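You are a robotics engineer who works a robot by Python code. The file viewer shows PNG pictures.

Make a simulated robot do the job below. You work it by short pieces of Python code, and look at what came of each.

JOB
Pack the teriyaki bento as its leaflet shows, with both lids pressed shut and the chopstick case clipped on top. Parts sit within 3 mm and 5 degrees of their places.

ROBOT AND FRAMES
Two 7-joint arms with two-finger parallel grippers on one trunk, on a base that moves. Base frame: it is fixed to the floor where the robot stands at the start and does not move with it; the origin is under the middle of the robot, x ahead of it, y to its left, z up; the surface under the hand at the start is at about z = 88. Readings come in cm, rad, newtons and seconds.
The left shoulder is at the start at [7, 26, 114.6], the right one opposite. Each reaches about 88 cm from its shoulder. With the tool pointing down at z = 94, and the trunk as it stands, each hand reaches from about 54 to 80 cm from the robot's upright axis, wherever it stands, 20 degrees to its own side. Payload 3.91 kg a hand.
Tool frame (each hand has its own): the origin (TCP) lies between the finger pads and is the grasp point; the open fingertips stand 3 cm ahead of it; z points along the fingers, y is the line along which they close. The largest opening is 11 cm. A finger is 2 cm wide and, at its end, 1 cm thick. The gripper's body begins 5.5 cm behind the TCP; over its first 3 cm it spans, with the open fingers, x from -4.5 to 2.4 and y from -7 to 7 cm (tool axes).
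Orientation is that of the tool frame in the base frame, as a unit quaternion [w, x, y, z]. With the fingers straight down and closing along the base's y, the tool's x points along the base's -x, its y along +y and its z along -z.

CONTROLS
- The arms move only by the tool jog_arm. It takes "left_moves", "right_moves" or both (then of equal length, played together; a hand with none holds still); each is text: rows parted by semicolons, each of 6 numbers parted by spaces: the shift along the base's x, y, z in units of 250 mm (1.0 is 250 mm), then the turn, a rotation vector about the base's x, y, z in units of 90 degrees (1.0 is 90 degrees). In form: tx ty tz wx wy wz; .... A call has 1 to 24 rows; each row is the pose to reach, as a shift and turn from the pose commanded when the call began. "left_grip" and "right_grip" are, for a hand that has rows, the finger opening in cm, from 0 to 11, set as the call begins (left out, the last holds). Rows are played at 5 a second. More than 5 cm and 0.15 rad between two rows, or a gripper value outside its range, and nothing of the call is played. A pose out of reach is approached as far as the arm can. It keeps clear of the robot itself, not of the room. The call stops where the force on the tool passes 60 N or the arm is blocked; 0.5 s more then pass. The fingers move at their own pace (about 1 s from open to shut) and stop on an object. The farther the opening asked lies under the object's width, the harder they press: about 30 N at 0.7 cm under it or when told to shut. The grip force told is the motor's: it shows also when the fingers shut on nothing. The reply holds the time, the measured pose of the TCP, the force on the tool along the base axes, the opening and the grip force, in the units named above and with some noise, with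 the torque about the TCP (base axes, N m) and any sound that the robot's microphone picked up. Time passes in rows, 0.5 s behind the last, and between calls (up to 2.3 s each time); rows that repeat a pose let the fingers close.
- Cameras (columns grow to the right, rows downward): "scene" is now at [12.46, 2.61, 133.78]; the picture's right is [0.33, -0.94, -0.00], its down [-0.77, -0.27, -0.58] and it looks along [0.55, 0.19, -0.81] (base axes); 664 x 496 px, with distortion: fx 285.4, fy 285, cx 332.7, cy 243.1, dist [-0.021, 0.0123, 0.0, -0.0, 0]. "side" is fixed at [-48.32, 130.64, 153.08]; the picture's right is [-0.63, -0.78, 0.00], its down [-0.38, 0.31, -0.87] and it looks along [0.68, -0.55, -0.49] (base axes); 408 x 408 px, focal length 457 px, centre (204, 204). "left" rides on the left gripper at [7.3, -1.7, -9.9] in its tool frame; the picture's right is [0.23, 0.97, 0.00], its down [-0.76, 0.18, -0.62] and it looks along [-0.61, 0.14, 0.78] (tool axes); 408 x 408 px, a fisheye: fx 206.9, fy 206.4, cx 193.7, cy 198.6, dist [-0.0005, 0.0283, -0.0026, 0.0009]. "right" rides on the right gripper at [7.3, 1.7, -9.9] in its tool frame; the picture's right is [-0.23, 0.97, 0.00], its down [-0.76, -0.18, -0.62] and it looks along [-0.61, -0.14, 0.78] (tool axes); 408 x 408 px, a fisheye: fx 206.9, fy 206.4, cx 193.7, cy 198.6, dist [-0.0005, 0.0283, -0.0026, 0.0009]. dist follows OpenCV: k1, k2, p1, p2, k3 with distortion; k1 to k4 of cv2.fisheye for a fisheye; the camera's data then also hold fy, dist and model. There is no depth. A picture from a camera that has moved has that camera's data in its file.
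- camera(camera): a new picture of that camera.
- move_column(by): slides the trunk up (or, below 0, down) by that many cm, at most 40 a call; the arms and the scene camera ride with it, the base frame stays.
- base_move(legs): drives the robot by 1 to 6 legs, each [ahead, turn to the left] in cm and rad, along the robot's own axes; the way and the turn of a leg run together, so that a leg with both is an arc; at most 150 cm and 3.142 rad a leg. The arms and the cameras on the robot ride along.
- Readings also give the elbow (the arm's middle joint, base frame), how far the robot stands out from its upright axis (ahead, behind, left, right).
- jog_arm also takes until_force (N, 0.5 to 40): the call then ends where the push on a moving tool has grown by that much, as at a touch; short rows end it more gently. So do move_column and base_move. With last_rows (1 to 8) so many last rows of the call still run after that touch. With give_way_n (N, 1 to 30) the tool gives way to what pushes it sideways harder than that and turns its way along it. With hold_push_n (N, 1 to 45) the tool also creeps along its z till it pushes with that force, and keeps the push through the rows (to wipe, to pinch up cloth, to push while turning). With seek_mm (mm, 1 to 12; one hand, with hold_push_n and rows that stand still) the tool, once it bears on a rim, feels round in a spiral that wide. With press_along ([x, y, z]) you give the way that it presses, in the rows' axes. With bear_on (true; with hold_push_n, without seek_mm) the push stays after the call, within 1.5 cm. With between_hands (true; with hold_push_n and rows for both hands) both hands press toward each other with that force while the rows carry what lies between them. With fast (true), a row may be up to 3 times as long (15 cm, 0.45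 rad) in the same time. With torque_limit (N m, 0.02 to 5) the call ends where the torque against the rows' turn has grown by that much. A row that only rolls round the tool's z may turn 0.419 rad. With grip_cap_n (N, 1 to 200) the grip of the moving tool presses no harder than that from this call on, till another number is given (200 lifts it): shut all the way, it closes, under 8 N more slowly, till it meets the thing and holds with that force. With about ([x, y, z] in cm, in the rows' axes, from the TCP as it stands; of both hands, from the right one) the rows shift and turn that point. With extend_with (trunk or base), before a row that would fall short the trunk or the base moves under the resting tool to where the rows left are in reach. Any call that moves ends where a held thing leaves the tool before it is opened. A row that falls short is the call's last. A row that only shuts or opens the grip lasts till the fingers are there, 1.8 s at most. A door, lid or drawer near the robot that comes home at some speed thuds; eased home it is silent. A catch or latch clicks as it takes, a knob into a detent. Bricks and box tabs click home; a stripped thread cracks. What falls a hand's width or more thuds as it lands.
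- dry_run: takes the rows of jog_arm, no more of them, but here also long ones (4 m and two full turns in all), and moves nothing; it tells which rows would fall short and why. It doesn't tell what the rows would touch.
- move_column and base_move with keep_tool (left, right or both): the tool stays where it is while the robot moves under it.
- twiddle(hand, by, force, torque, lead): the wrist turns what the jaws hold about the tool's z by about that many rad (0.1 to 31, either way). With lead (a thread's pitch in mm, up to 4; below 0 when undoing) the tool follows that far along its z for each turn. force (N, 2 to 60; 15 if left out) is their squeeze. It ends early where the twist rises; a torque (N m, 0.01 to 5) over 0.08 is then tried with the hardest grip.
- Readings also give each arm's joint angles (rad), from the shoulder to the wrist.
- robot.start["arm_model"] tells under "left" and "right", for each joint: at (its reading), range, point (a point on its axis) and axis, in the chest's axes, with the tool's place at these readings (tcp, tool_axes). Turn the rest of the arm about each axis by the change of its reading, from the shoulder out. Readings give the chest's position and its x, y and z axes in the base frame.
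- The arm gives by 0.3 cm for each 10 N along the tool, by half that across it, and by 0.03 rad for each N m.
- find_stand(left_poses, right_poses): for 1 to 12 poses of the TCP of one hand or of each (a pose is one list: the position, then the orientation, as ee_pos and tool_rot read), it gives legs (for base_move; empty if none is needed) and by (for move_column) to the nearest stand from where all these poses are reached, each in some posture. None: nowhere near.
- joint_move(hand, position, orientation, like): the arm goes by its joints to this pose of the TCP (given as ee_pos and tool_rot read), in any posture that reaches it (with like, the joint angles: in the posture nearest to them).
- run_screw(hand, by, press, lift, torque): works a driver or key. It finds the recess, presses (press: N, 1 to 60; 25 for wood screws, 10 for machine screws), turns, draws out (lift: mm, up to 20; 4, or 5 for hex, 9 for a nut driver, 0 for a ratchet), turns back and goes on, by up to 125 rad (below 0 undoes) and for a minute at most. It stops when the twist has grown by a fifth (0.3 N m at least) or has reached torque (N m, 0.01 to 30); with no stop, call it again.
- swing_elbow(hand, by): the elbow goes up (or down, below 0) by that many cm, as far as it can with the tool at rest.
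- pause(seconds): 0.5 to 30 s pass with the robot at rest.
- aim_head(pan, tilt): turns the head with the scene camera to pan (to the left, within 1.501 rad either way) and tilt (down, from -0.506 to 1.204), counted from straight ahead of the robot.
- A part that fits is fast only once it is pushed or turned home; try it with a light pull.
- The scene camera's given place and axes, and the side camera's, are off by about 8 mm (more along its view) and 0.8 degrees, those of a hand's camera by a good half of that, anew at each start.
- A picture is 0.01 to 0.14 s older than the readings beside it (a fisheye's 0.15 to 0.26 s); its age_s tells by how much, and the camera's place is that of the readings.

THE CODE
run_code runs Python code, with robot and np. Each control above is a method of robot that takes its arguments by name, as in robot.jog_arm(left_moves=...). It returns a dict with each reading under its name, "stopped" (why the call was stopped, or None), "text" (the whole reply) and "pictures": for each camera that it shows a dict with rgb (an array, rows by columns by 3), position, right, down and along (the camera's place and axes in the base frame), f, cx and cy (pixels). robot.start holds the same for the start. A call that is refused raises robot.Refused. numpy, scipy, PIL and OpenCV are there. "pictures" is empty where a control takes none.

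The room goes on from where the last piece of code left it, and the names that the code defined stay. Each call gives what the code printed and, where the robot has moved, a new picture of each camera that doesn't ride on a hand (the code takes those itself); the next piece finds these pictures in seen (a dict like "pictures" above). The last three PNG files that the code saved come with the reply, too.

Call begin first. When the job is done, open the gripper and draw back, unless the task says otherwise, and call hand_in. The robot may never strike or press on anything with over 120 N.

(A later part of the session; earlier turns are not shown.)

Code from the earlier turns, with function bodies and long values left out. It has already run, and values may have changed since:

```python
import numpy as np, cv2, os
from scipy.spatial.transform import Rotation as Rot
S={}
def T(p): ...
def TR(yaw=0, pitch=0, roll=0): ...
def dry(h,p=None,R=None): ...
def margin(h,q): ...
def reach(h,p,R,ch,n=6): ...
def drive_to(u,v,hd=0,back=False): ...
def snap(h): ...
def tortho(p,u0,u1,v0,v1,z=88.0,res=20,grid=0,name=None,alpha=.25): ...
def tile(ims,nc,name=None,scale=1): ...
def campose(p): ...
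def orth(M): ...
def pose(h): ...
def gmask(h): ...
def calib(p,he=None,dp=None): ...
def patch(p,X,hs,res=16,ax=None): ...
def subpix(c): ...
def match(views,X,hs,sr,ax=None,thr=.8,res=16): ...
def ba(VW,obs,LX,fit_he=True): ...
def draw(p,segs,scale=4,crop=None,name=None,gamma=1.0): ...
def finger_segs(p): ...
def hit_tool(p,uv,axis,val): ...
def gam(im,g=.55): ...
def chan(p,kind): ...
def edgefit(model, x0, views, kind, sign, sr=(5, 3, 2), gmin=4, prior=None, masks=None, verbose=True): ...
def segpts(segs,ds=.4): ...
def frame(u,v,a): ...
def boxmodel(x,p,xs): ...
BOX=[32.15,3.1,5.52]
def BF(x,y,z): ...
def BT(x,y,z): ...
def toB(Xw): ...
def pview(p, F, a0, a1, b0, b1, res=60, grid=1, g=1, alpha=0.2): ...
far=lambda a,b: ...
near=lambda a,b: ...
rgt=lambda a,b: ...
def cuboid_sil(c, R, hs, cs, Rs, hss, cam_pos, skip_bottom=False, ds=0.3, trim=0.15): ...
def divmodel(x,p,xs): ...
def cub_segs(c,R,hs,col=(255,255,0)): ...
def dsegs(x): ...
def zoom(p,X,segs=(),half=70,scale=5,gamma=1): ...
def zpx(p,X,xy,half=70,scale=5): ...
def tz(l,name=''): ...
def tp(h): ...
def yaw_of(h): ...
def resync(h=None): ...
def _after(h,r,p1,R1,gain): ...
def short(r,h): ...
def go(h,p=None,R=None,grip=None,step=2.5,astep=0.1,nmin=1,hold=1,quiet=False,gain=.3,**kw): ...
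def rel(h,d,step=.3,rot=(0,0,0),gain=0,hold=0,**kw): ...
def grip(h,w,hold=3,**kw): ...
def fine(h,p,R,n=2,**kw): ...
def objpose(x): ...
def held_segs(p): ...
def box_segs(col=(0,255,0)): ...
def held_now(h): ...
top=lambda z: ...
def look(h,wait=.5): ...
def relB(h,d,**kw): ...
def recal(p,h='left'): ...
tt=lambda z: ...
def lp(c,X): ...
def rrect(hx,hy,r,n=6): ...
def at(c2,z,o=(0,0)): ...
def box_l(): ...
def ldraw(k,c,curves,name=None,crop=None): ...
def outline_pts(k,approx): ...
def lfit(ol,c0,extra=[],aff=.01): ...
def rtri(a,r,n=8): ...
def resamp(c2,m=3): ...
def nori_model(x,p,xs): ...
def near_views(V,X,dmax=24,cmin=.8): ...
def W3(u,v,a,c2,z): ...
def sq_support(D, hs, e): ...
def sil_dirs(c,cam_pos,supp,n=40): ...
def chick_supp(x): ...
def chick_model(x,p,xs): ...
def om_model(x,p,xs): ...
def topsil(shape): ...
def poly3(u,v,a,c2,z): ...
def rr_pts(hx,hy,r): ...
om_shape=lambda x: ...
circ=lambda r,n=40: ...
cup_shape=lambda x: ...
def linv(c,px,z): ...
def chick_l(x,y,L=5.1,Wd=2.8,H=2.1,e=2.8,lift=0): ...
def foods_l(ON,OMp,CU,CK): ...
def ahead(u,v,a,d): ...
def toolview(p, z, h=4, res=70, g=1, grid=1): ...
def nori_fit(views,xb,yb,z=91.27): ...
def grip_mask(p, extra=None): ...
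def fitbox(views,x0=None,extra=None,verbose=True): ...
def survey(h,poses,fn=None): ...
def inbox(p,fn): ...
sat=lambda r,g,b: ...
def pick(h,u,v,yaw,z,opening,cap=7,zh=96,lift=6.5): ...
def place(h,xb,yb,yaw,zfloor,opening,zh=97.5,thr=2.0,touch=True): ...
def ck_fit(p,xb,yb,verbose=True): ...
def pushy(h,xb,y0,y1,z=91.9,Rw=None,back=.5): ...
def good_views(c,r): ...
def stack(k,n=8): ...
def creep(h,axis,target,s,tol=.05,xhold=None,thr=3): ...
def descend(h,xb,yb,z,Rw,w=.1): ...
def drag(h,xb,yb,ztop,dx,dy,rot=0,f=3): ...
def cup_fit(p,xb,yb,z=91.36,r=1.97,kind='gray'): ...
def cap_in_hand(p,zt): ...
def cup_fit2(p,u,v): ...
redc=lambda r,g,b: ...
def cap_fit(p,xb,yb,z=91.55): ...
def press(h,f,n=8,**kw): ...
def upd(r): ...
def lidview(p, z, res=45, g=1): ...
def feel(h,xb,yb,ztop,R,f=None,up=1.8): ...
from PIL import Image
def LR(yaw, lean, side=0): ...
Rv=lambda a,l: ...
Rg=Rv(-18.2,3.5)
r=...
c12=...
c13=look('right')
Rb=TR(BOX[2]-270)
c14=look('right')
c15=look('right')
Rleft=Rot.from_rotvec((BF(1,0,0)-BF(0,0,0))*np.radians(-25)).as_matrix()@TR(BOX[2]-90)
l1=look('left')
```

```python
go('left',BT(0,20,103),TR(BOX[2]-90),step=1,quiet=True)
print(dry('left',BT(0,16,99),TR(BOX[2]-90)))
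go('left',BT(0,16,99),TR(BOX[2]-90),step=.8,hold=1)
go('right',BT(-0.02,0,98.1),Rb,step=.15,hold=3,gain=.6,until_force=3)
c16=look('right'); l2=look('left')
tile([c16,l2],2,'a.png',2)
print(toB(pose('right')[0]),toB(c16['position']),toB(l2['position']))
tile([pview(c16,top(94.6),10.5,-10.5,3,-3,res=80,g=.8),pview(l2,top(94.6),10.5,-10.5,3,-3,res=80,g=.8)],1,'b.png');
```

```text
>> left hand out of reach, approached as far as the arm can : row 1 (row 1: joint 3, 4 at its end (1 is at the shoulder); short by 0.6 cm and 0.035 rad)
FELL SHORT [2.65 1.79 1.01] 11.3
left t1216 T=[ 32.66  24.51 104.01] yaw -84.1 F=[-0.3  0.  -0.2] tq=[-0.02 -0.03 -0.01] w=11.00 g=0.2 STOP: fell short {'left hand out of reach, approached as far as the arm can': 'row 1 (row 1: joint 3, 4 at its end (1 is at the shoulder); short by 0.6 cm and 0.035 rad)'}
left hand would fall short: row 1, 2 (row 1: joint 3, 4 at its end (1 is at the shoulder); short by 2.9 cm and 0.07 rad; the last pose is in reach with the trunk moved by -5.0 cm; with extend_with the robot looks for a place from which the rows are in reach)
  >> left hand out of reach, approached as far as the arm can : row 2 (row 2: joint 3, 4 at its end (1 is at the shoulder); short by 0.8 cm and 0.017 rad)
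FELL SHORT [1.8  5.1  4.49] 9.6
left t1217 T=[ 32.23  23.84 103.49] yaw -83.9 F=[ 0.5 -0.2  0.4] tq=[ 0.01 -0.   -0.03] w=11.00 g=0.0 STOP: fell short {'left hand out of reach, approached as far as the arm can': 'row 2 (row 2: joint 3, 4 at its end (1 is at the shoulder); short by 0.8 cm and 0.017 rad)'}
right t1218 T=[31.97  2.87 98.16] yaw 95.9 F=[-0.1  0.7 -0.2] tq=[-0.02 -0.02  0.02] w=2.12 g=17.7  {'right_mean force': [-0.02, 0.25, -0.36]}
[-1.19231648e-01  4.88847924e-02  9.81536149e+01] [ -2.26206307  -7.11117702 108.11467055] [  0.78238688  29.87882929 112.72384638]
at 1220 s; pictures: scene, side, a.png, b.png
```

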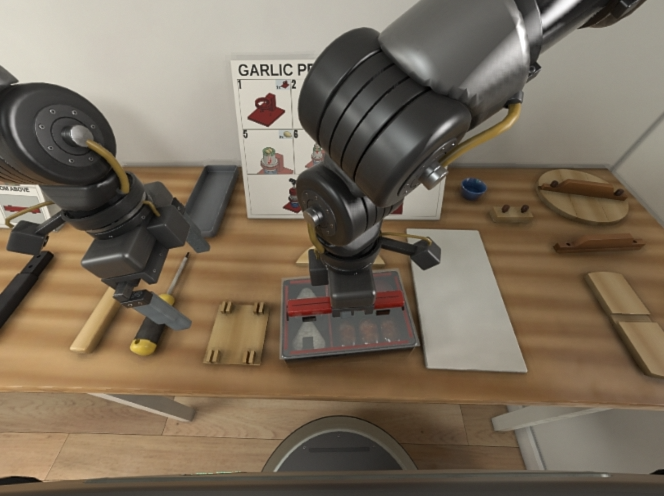

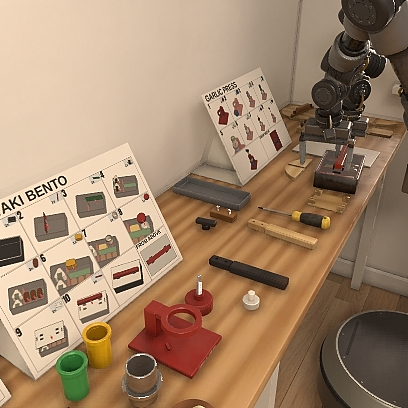

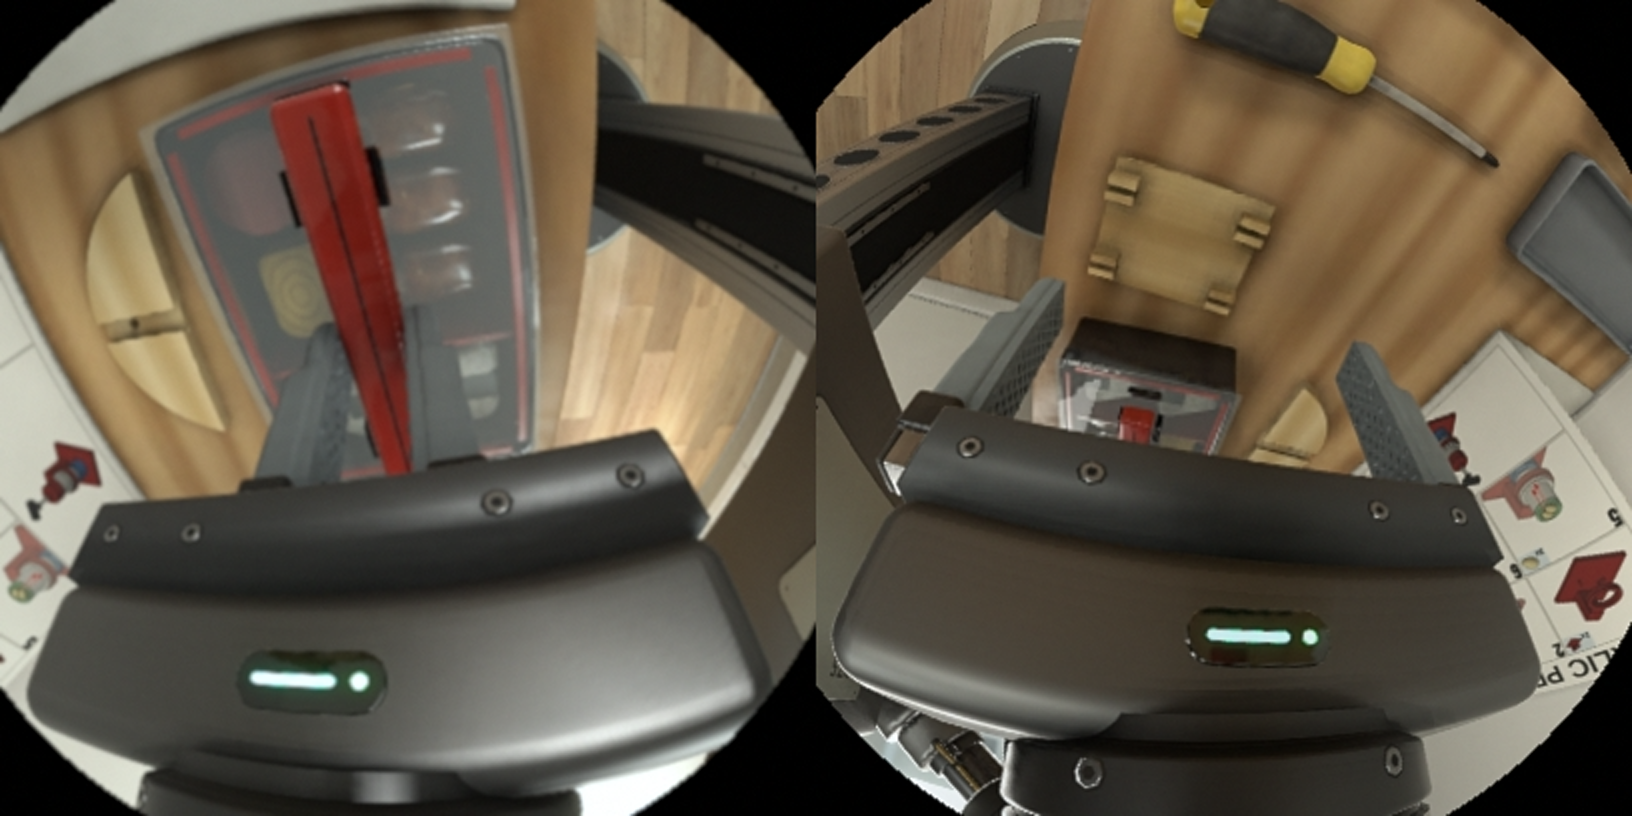

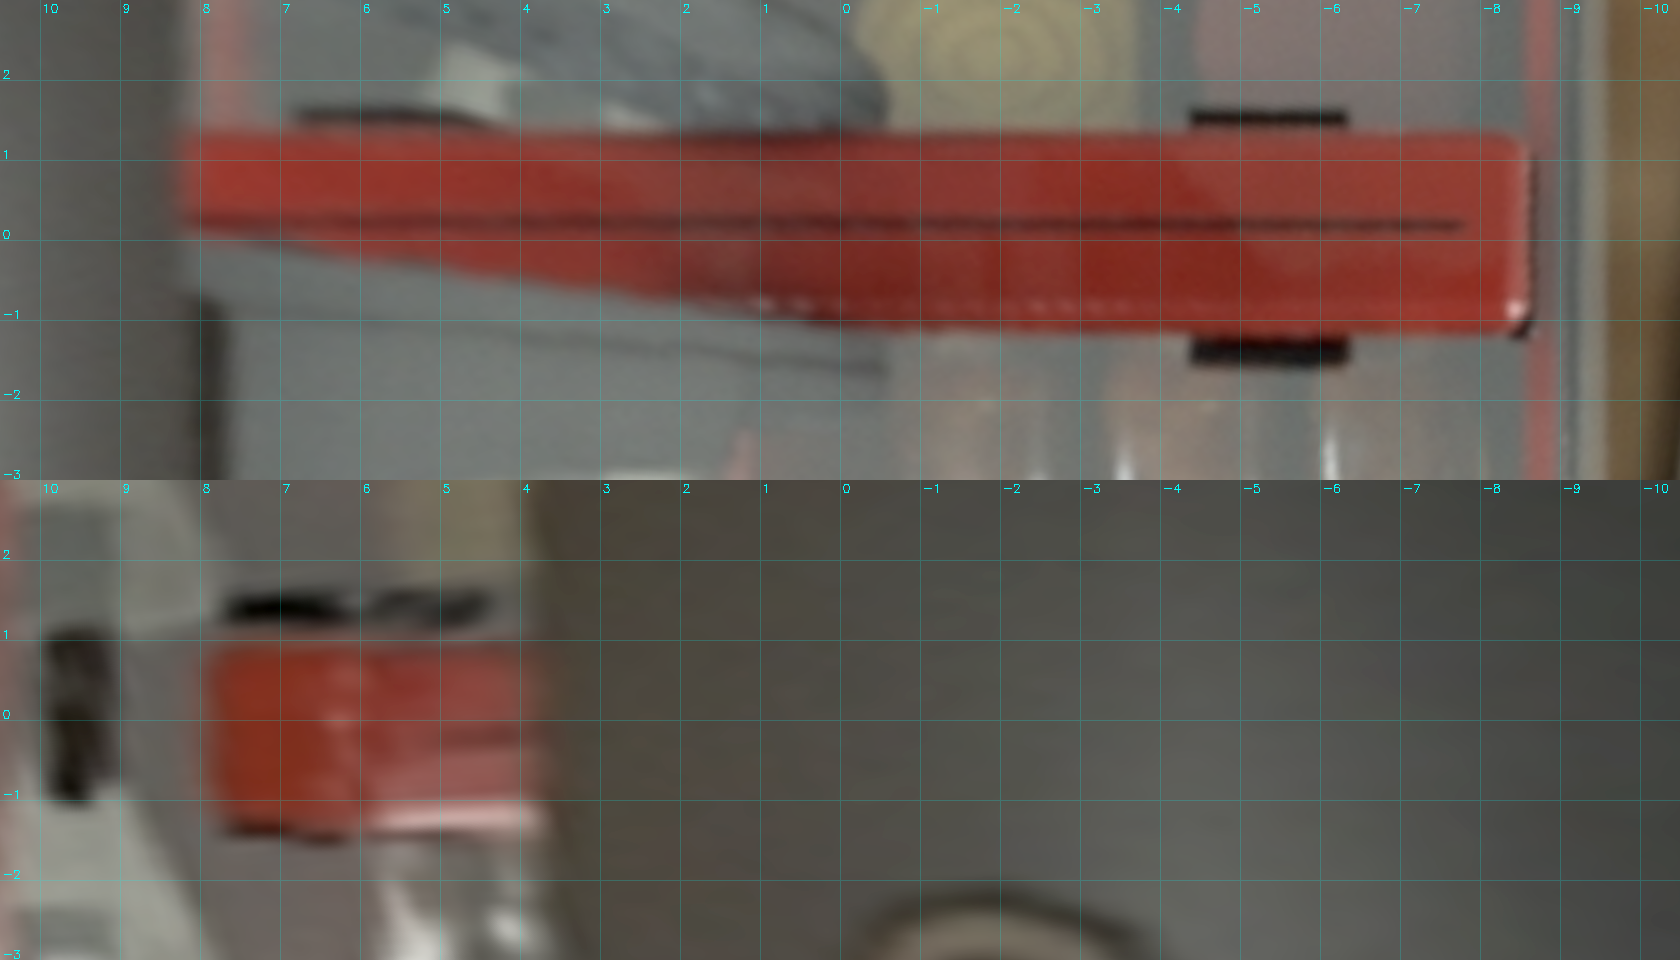

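```python
go('left',[36,26,107],TR(BOX[2]-90),step=1,quiet=True)
Rb=TR(BOX[2]-270-.25)
for i in range(3):
    go('right',BT(0.04,0.07,98.05),Rb,step=.1,hold=3,gain=.6,until_force=3,quiet=True)
    b=toB(pose('right')[0]); print(b.round(2))
    if abs(b[0]-.04)<.05 and abs(b[1]-.07)<.08: break
r=rel('right',(0,0,-1.4),step=.06,until_force=4)
print(toB(pose('right')[0]).round(2))
c17=look('right')
print(S['right_mean force'],S['right_torque'])
tile([c17],1,'a.png',2.5)
tile([pview(c17,top(94.6),10.5,-10.5,3,-3,res=80,g=.8)],1,'b.png');
```

```text
[ 2.000e-02 -1.000e-02  9.797e+01]
right t1227 T=[32.07  2.78 97.18] yaw 96.0 F=[0.  0.5 1.2] tq=[ 0.01 -0.01  0.05] w=2.12 g=17.6 STOP: stopped in row 20 (right hand): the force on the tool changed by as much as was asked; the commanded pose now  
[-3.000e-02 -5.000e-02  9.718e+01]
[-0.19, -0.23, 0.69] [-0.08, -0.07, -0.04]
at 1227 s; pictures: scene, side, a.png, b.png
```

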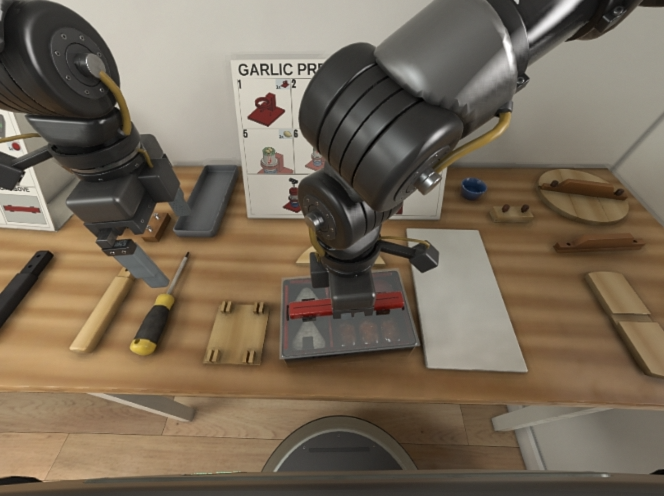

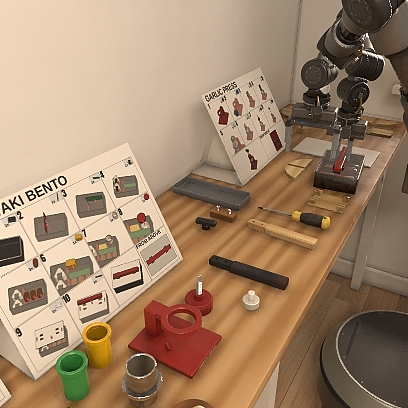

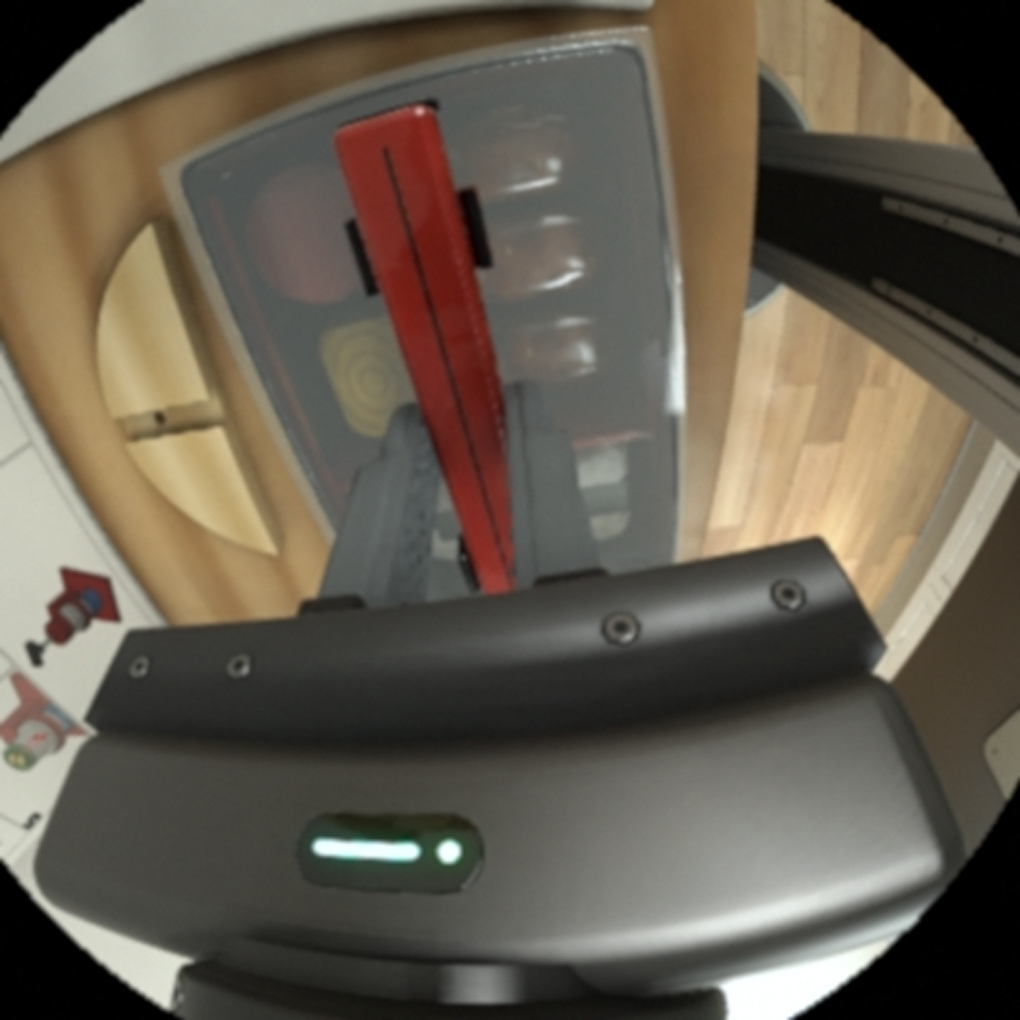

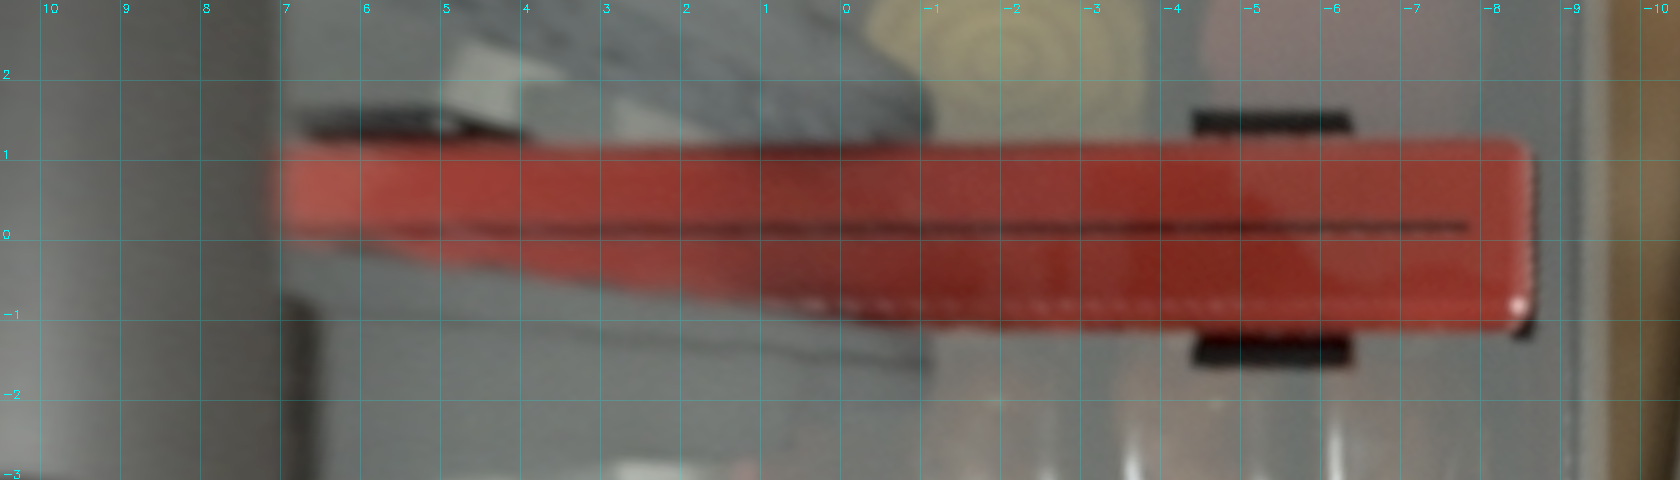

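```python
go('right',BT(0.03,0.15,97.2),Rb,step=.04,hold=3,gain=.6,until_force=4)
print(toB(pose('right')[0]).round(2))
c18=look('right')
print(S['right_mean force'],T(S['right_torque']).round(2))
r=rel('right',(0,0,-.6),step=.04,until_force=4)
print(toB(pose('right')[0]).round(2))
c19=look('right')
print(S['right_mean force'],T(S['right_torque']).round(2))
tile([pview(c,top(94.6),10.5,-10.5,3,-3,res=80,g=.8) for c in (c18,c19)],1,'b.png');
```

```text
right t1229 T=[32.2   2.97 97.14] yaw 95.5 F=[-0.2 -0.1  0. ] tq=[-0.    0.02  0.07] w=2.12 g=17.4  {'right_mean force': [-0.88, -0.38, -0.49]}
[ 0.12  0.13 97.14]
[-0.6, -0.47, -0.21] [0.01 0.01 0.05]
  >> heard : snap
right t1233 T=[32.19  2.89 96.88] yaw 95.4 F=[-1.5 -0.9 -0.6] tq=[ 0.02 -0.01  0.01] w=2.12 g=17.4 STOP: stopped in row 11 (right hand): the force on the tool changed by as much as was asked; the commanded pose now  {'heard': 'snap'}
[1.000e-01 5.000e-02 9.688e+01]
[-0.27, -1.34, -0.11] [0.09 0.11 0.06]
at 1233 s; pictures: scene, side, b.png
```

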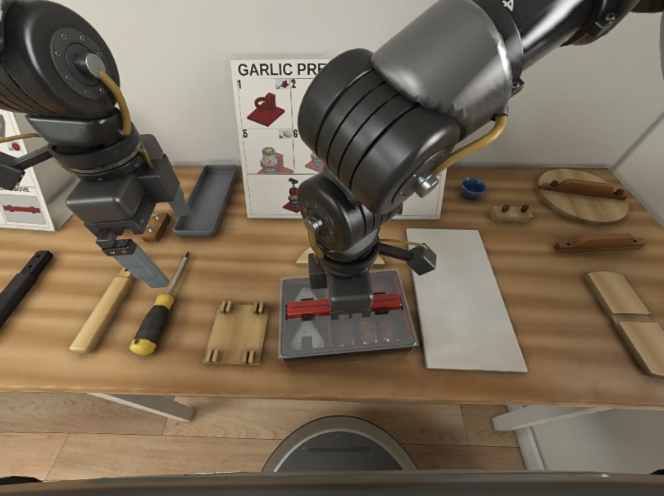

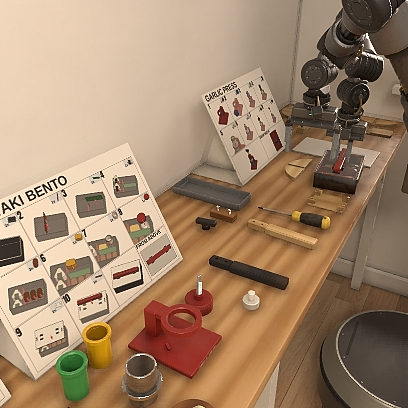

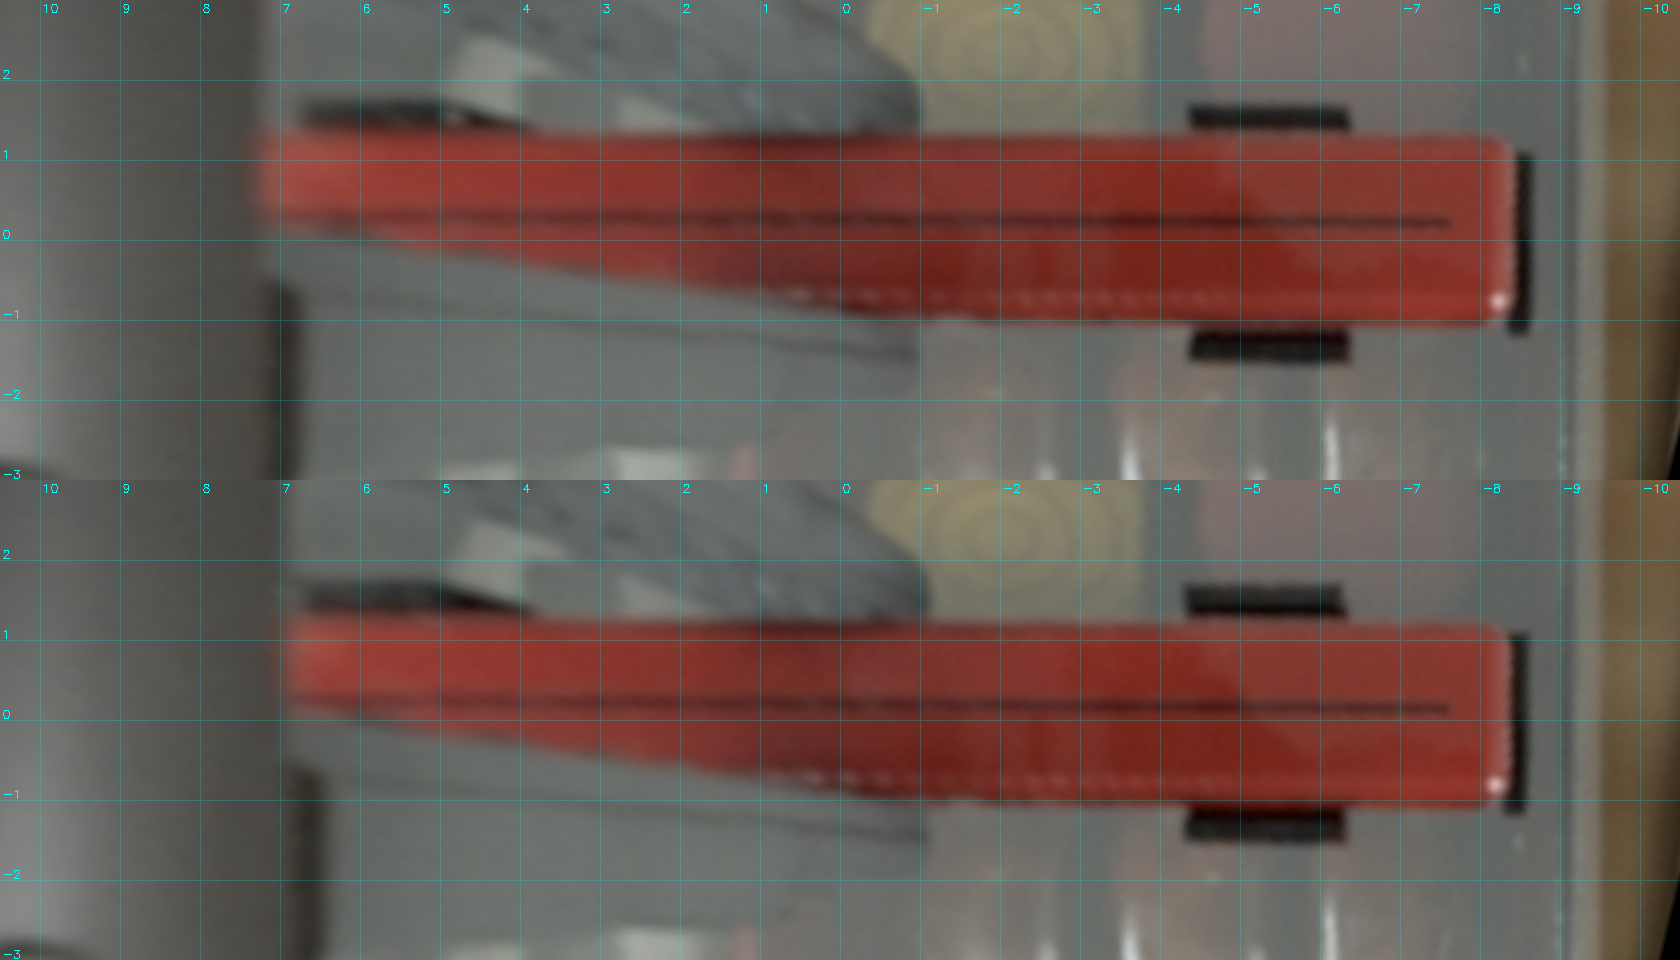

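```python
press('right',12,n=12); print(toB(pose('right')[0]).round(2))
press('right',1.5,n=10); print(toB(pose('right')[0]).round(2))
grip('right',4.0,hold=5)
rel('right',(0,0,3.2),step=.5,quiet=True)
for yb in (-5.5,5.5,0):
    feel('right',0.05,yb,95.05,Rb,f=15)
go('right',BT(0,-1,102),Rb,grip=11,step=1.5,hold=4)
c20=look('right')
tile([c20],1,'a.png',2.5)
tile([pview(c20,top(95.0),10.5,-10.5,7,-7,res=70,g=.8)],1,'b.png');
```

```text
right t1236 T=[32.1   2.98 96.82] yaw 95.6 F=[ 0.5 -1.8 14.3] tq=[-0.07 -0.01  0.01] w=2.12 g=17.7  {'right_mean force': [0.03, -1.82, 10.83]}
[3.000e-02 1.500e-01 9.682e+01]
right t1238 T=[32.08  2.99 96.83] yaw 95.6 F=[-0.8 -1.4  2.3] tq=[-0.02 -0.    0.  ] w=2.12 g=17.6  {'right_mean force': [-0.3, -0.62, 2.63]}
[ 0.    0.16 96.83]
right t1239 T=[32.15  3.02 96.79] yaw 95.5 F=[-0.6 -0.3 -0.1] tq=[-0.05 -0.01  0.  ] w=4.02 g=0.1  {'right_mean force': [0.1, -0.1, 0.32]}
right t1246 T=[32.76 -2.63 98.29] yaw 95.6 F=[-1.2  0.   0.7] tq=[0.03 0.02 0.02] w=0.00 g=23.0 STOP: stopped in row 7 (right hand): the force on the tool changed by as much as was asked; the commanded pose now l 
right t1248 T=[32.69 -2.68 98.2 ] yaw 95.6 F=[ 0.6 -1.3 14.7] tq=[-0.02  0.03  0.01] w=0.00 g=22.9  {'right_mean force': [0.55, -1.89, 14.32]}
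right t1250 T=[32.77 -2.65 98.22] yaw 95.6 F=[-1.  -1.   2.5] tq=[-0.02  0.08  0.06] w=0.00 g=22.5  {'right_mean force': [-0.46, -0.74, 3.77]}
after press 95.22
felt 0.05 -5.5 95.29
right t1257 T=[31.66  8.34 98.2 ] yaw 95.7 F=[-0.6 -1.3  0.7] tq=[0.   0.   0.02] w=0.00 g=22.4 STOP: stopped in row 9 (right hand): the force on the tool changed by as much as was asked; the commanded pose now l 
right t1260 T=[31.6   8.32 98.19] yaw 95.7 F=[ 0.8 -0.9 14.8] tq=[-0.04 -0.    0.01] w=0.00 g=22.1  {'right_mean force': [0.46, -1.38, 14.06]}
right t1262 T=[31.63  8.35 98.2 ] yaw 95.7 F=[-0.4  0.3  2.5] tq=[ 0.01 -0.03  0.  ] w=0.00 g=22.9  {'right_mean force': [-0.2, -0.63, 3.65]}
after press 95.2
felt 0.05 5.5 95.2
right t1267 T=[32.13  2.86 98.21] yaw 95.7 F=[-1.  -0.3  1.8] tq=[ 0.01 -0.01  0.01] w=0.00 g=22.8 STOP: stopped in row 5 (right hand): the force on the tool changed by as much as was asked; the commanded pose now l 
right t1270 T=[32.12  2.85 98.2 ] yaw 95.6 F=[-0.2 -1.5 17.1] tq=[-0.05 -0.02  0.03] w=0.00 g=22.8  {'right_mean force': [0.37, -1.57, 13.9]}
right t1271 T=[32.14  2.85 98.28] yaw 95.7 F=[-0.2 -0.9  3.4] tq=[ 0.04 -0.01  0.01] w=0.00 g=22.7  {'right_mean force': [0.09, -0.46, 4.08]}
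after press 95.28
felt 0.05 0 95.21
right t1274 T=[ 32.19   1.78 101.85] yaw 95.8 F=[ 1.1 -0.5 -0.2] tq=[ 0.02  0.01 -0.02] w=10.96 g=0.0  {'right_mean force': [-0.16, -0.01, 0.17]}
at 1274 s; pictures: scene, side, a.png, b.png
```

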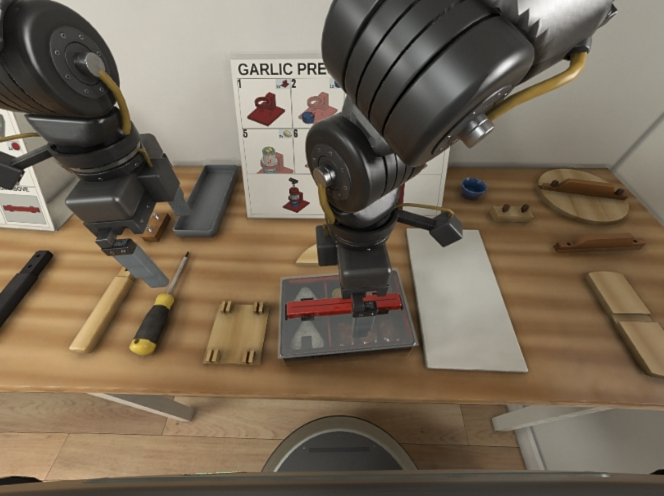

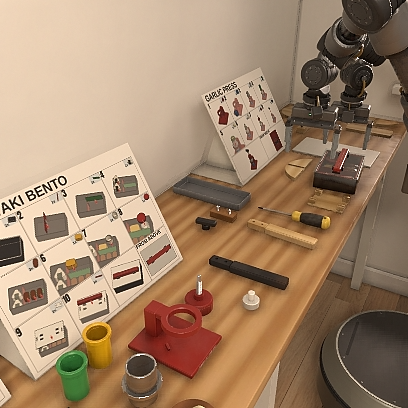

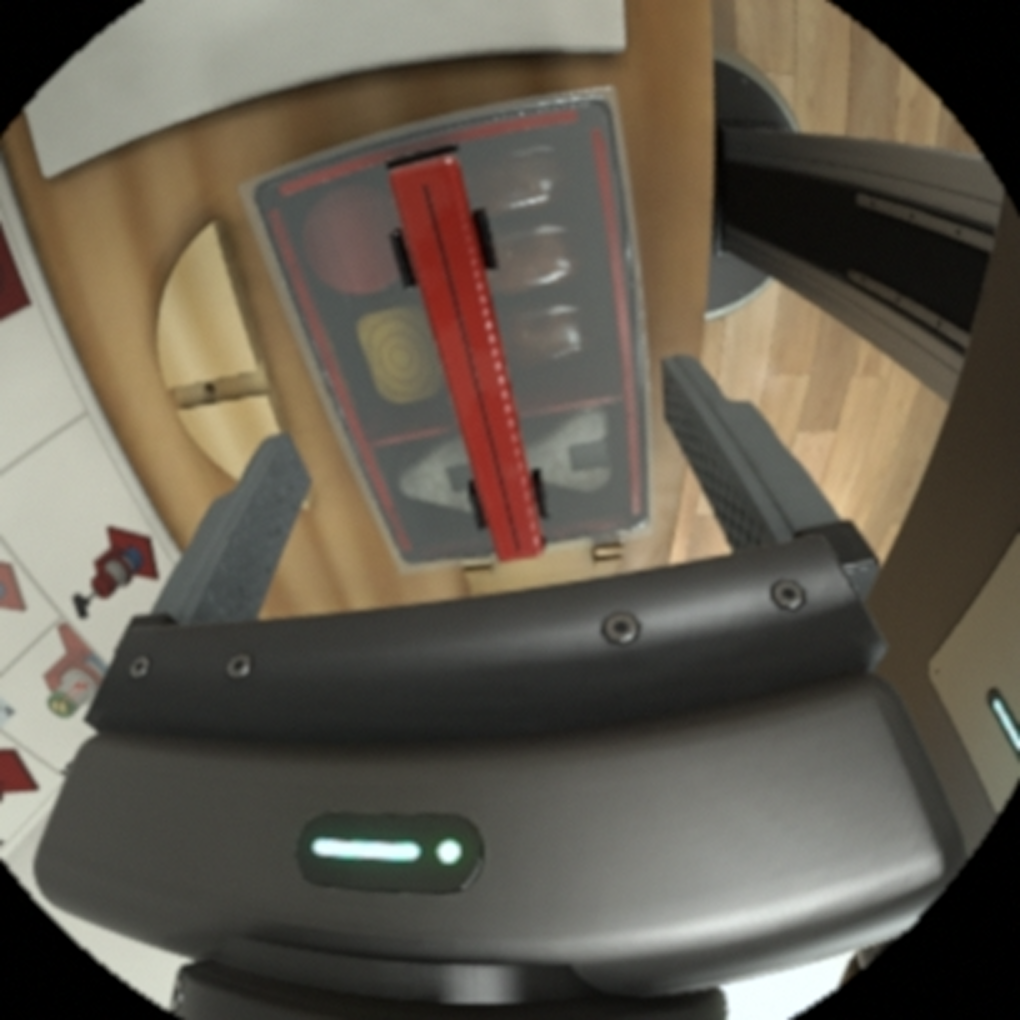

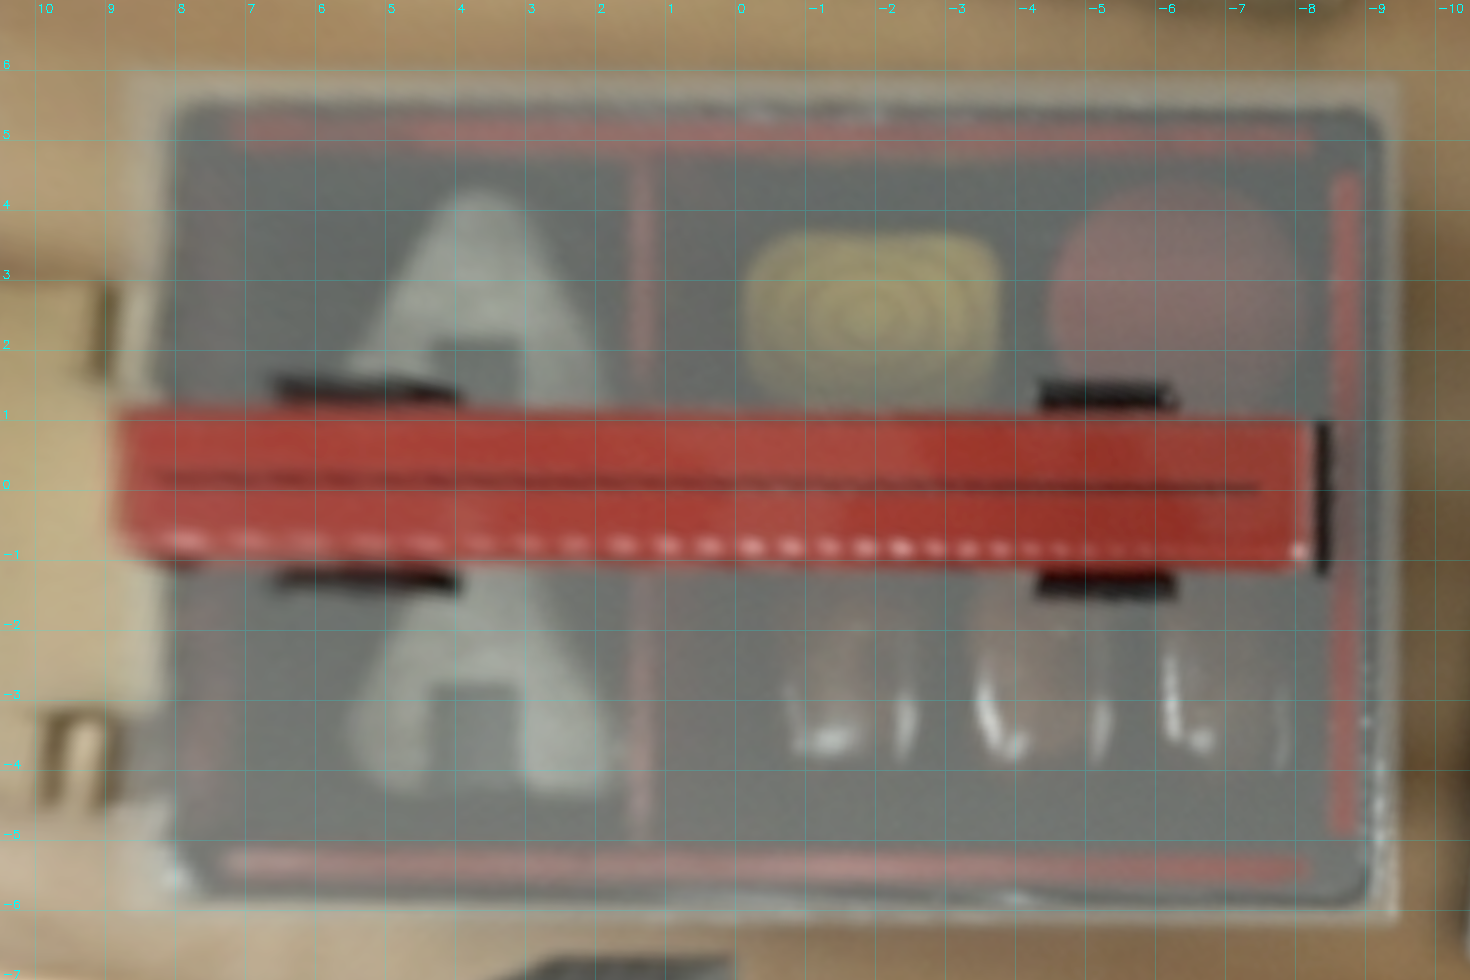

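```python
go('right',BT(0.06,0.15,99.3),Rb,grip=3.6,step=1,hold=4,gain=.6,quiet=True)
go('right',BT(0.06,0.15,97.6),Rb,step=.3,hold=1,gain=.6,until_force=3,quiet=True)
go('right',BT(0.06,0.15,97.0),Rb,step=.15,hold=2,gain=.5,until_force=3)
grip('right',0,hold=10,grip_cap_n=15)
d0=look('right'); print('before',toB(pose('right')[0]).round(2),S['right_mean force'])
for i in range(5):
    rel('right',(0,0,.04),step=.02,hold=3,quiet=True)
    upd(robot.pause(seconds=1.0)); print(toB(pose('right')[0]).round(2),S['right_mean force'])
    if S['right_mean force'][2]<-1.8: break
d1=look('right')
tile([d0,d1],2,'a.png',2);
```

```text
right t1279 T=[32.24  3.03 97.02] yaw 95.7 F=[-0.4 -0.4 -0.8] tq=[-0.02  0.03  0.02] w=3.62 g=0.1  {'right_mean force': [0.48, 0.06, -0.22]}
right t1282 T=[32.24  3.04 96.99] yaw 95.7 F=[-0.8 -0.6 -0.5] tq=[-0.01  0.03 -0.01] w=2.10 g=13.4  {'right_mean force': [-0.55, -0.19, -0.06]}
before [ 0.17  0.2  96.99] [-0.8, -0.66, -0.44]
[ 0.13  0.21 97.02] [0.91, 0.26, 0.18]
  >> heard : pop
[2.000e-02 2.100e-01 9.724e+01] [0.01, -0.34, 0.16]
[2.000e-02 1.000e-01 9.719e+01] [0.03, 0.25, 0.08]
[ 0.1   0.19 97.27] [-1.46, -0.83, 0.07]
[ 0.1   0.18 97.3 ] [-0.74, -0.53, -1.82]
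at 1295 s; pictures: scene, side, a.png
```

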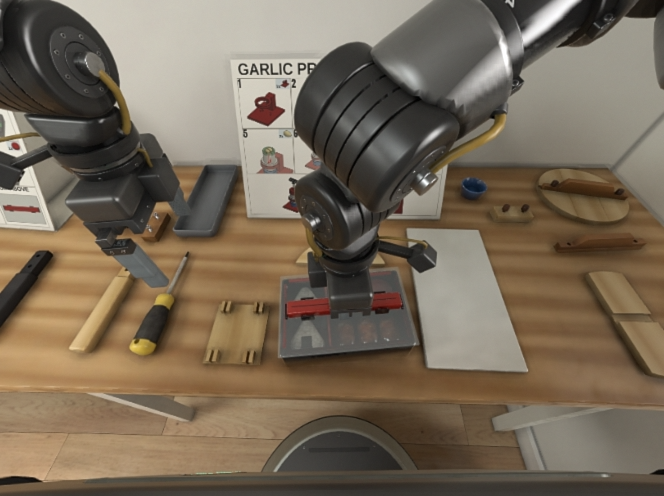

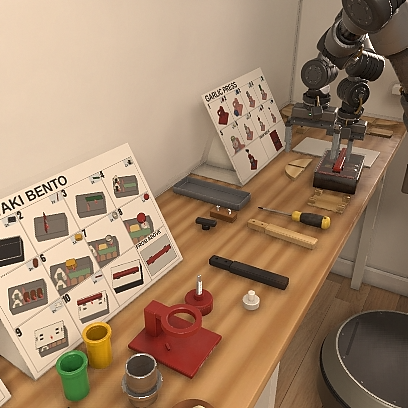

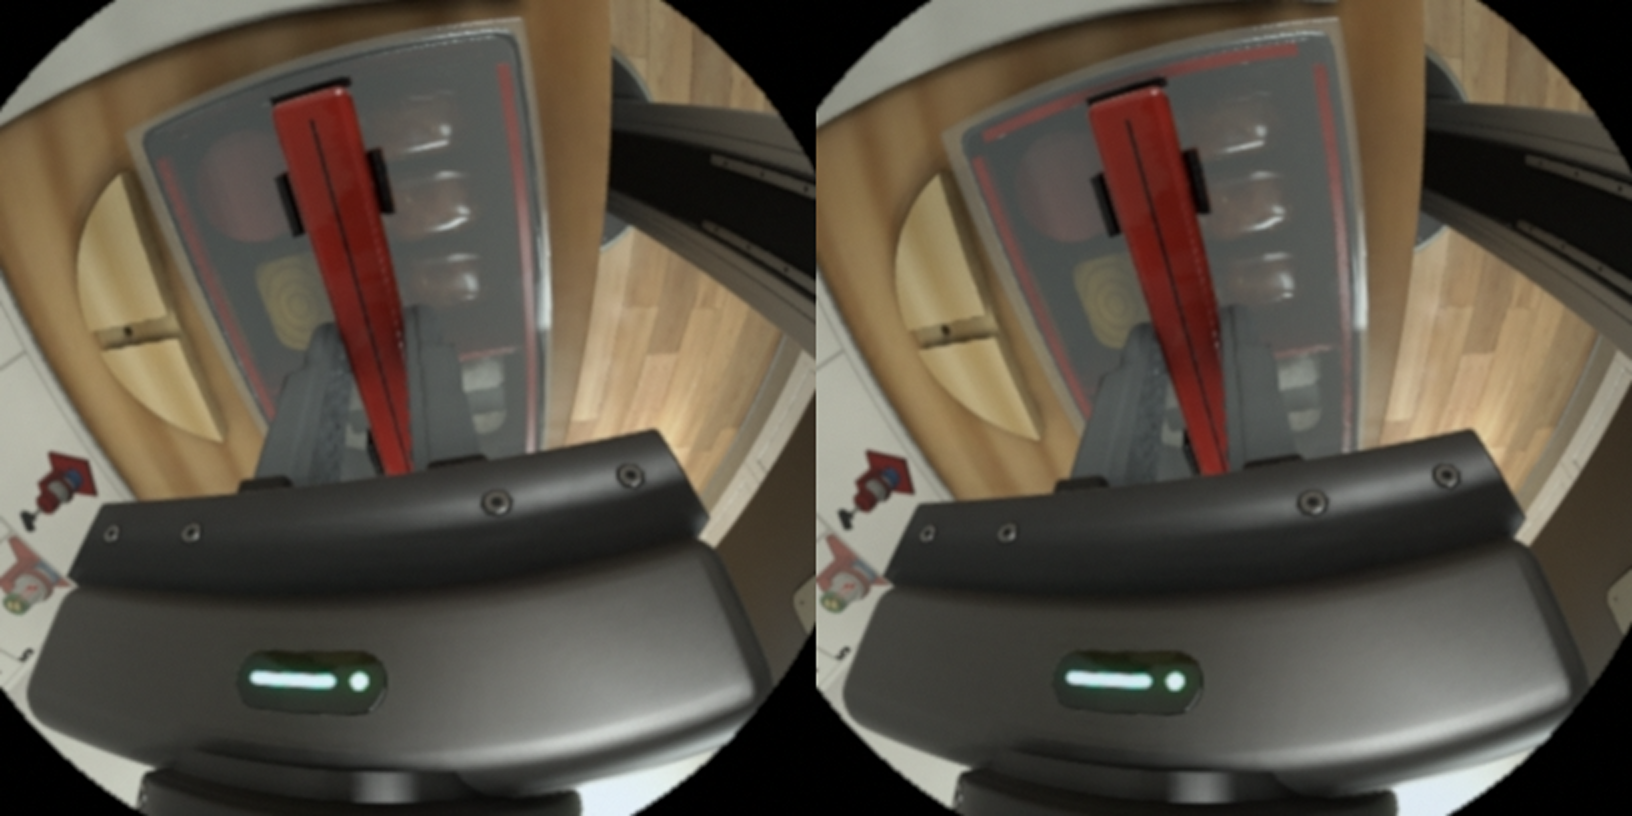

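```python
r=rel('right',(0,0,-.5),step=.04,until_force=5); print(toB(pose('right')[0]).round(2))
press('right',15,n=12); print(toB(pose('right')[0]).round(2))
press('right',3,n=10); print(toB(pose('right')[0]).round(2))
d2=look('right')
grip('right',4.0,hold=6)
d3=look('right')
tile([d2,d3],2,'a.png',2);
```

```text
right t1298 T=[32.12  2.97 97.  ] yaw 95.7 F=[-0.2 -0.1  0.3] tq=[ 0.03 -0.01  0.01] w=2.10 g=13.4 STOP: stopped in row 13 (right hand): the force on the tool changed by as much as was asked; the commanded pose now  
[5.0e-02 1.4e-01 9.7e+01]
right t1300 T=[32.04  3.09 96.48] yaw 95.7 F=[ 1.8  0.6 12.9] tq=[ 0.02 -0.02  0.  ] w=2.14 g=13.2  {'right_mean force': [2.27, -0.3, 12.64]}
[-2.000e-02  2.700e-01  9.648e+01]
right t1303 T=[32.03  3.03 96.62] yaw 95.7 F=[1.7 2.2 3. ] tq=[ 0.04 -0.03 -0.01] w=2.11 g=13.7  {'right_mean force': [1.5, 1.01, 3.84]}
[-4.000e-02  2.100e-01  9.662e+01]
right t1305 T=[32.05  3.05 96.6 ] yaw 95.8 F=[ 0.3 -0.2  3.1] tq=[ 0.    0.03 -0.02] w=4.04 g=0.0  {'right_mean force': [0.95, -0.19, 2.71]}
at 1306 s; pictures: scene, side, a.png
```

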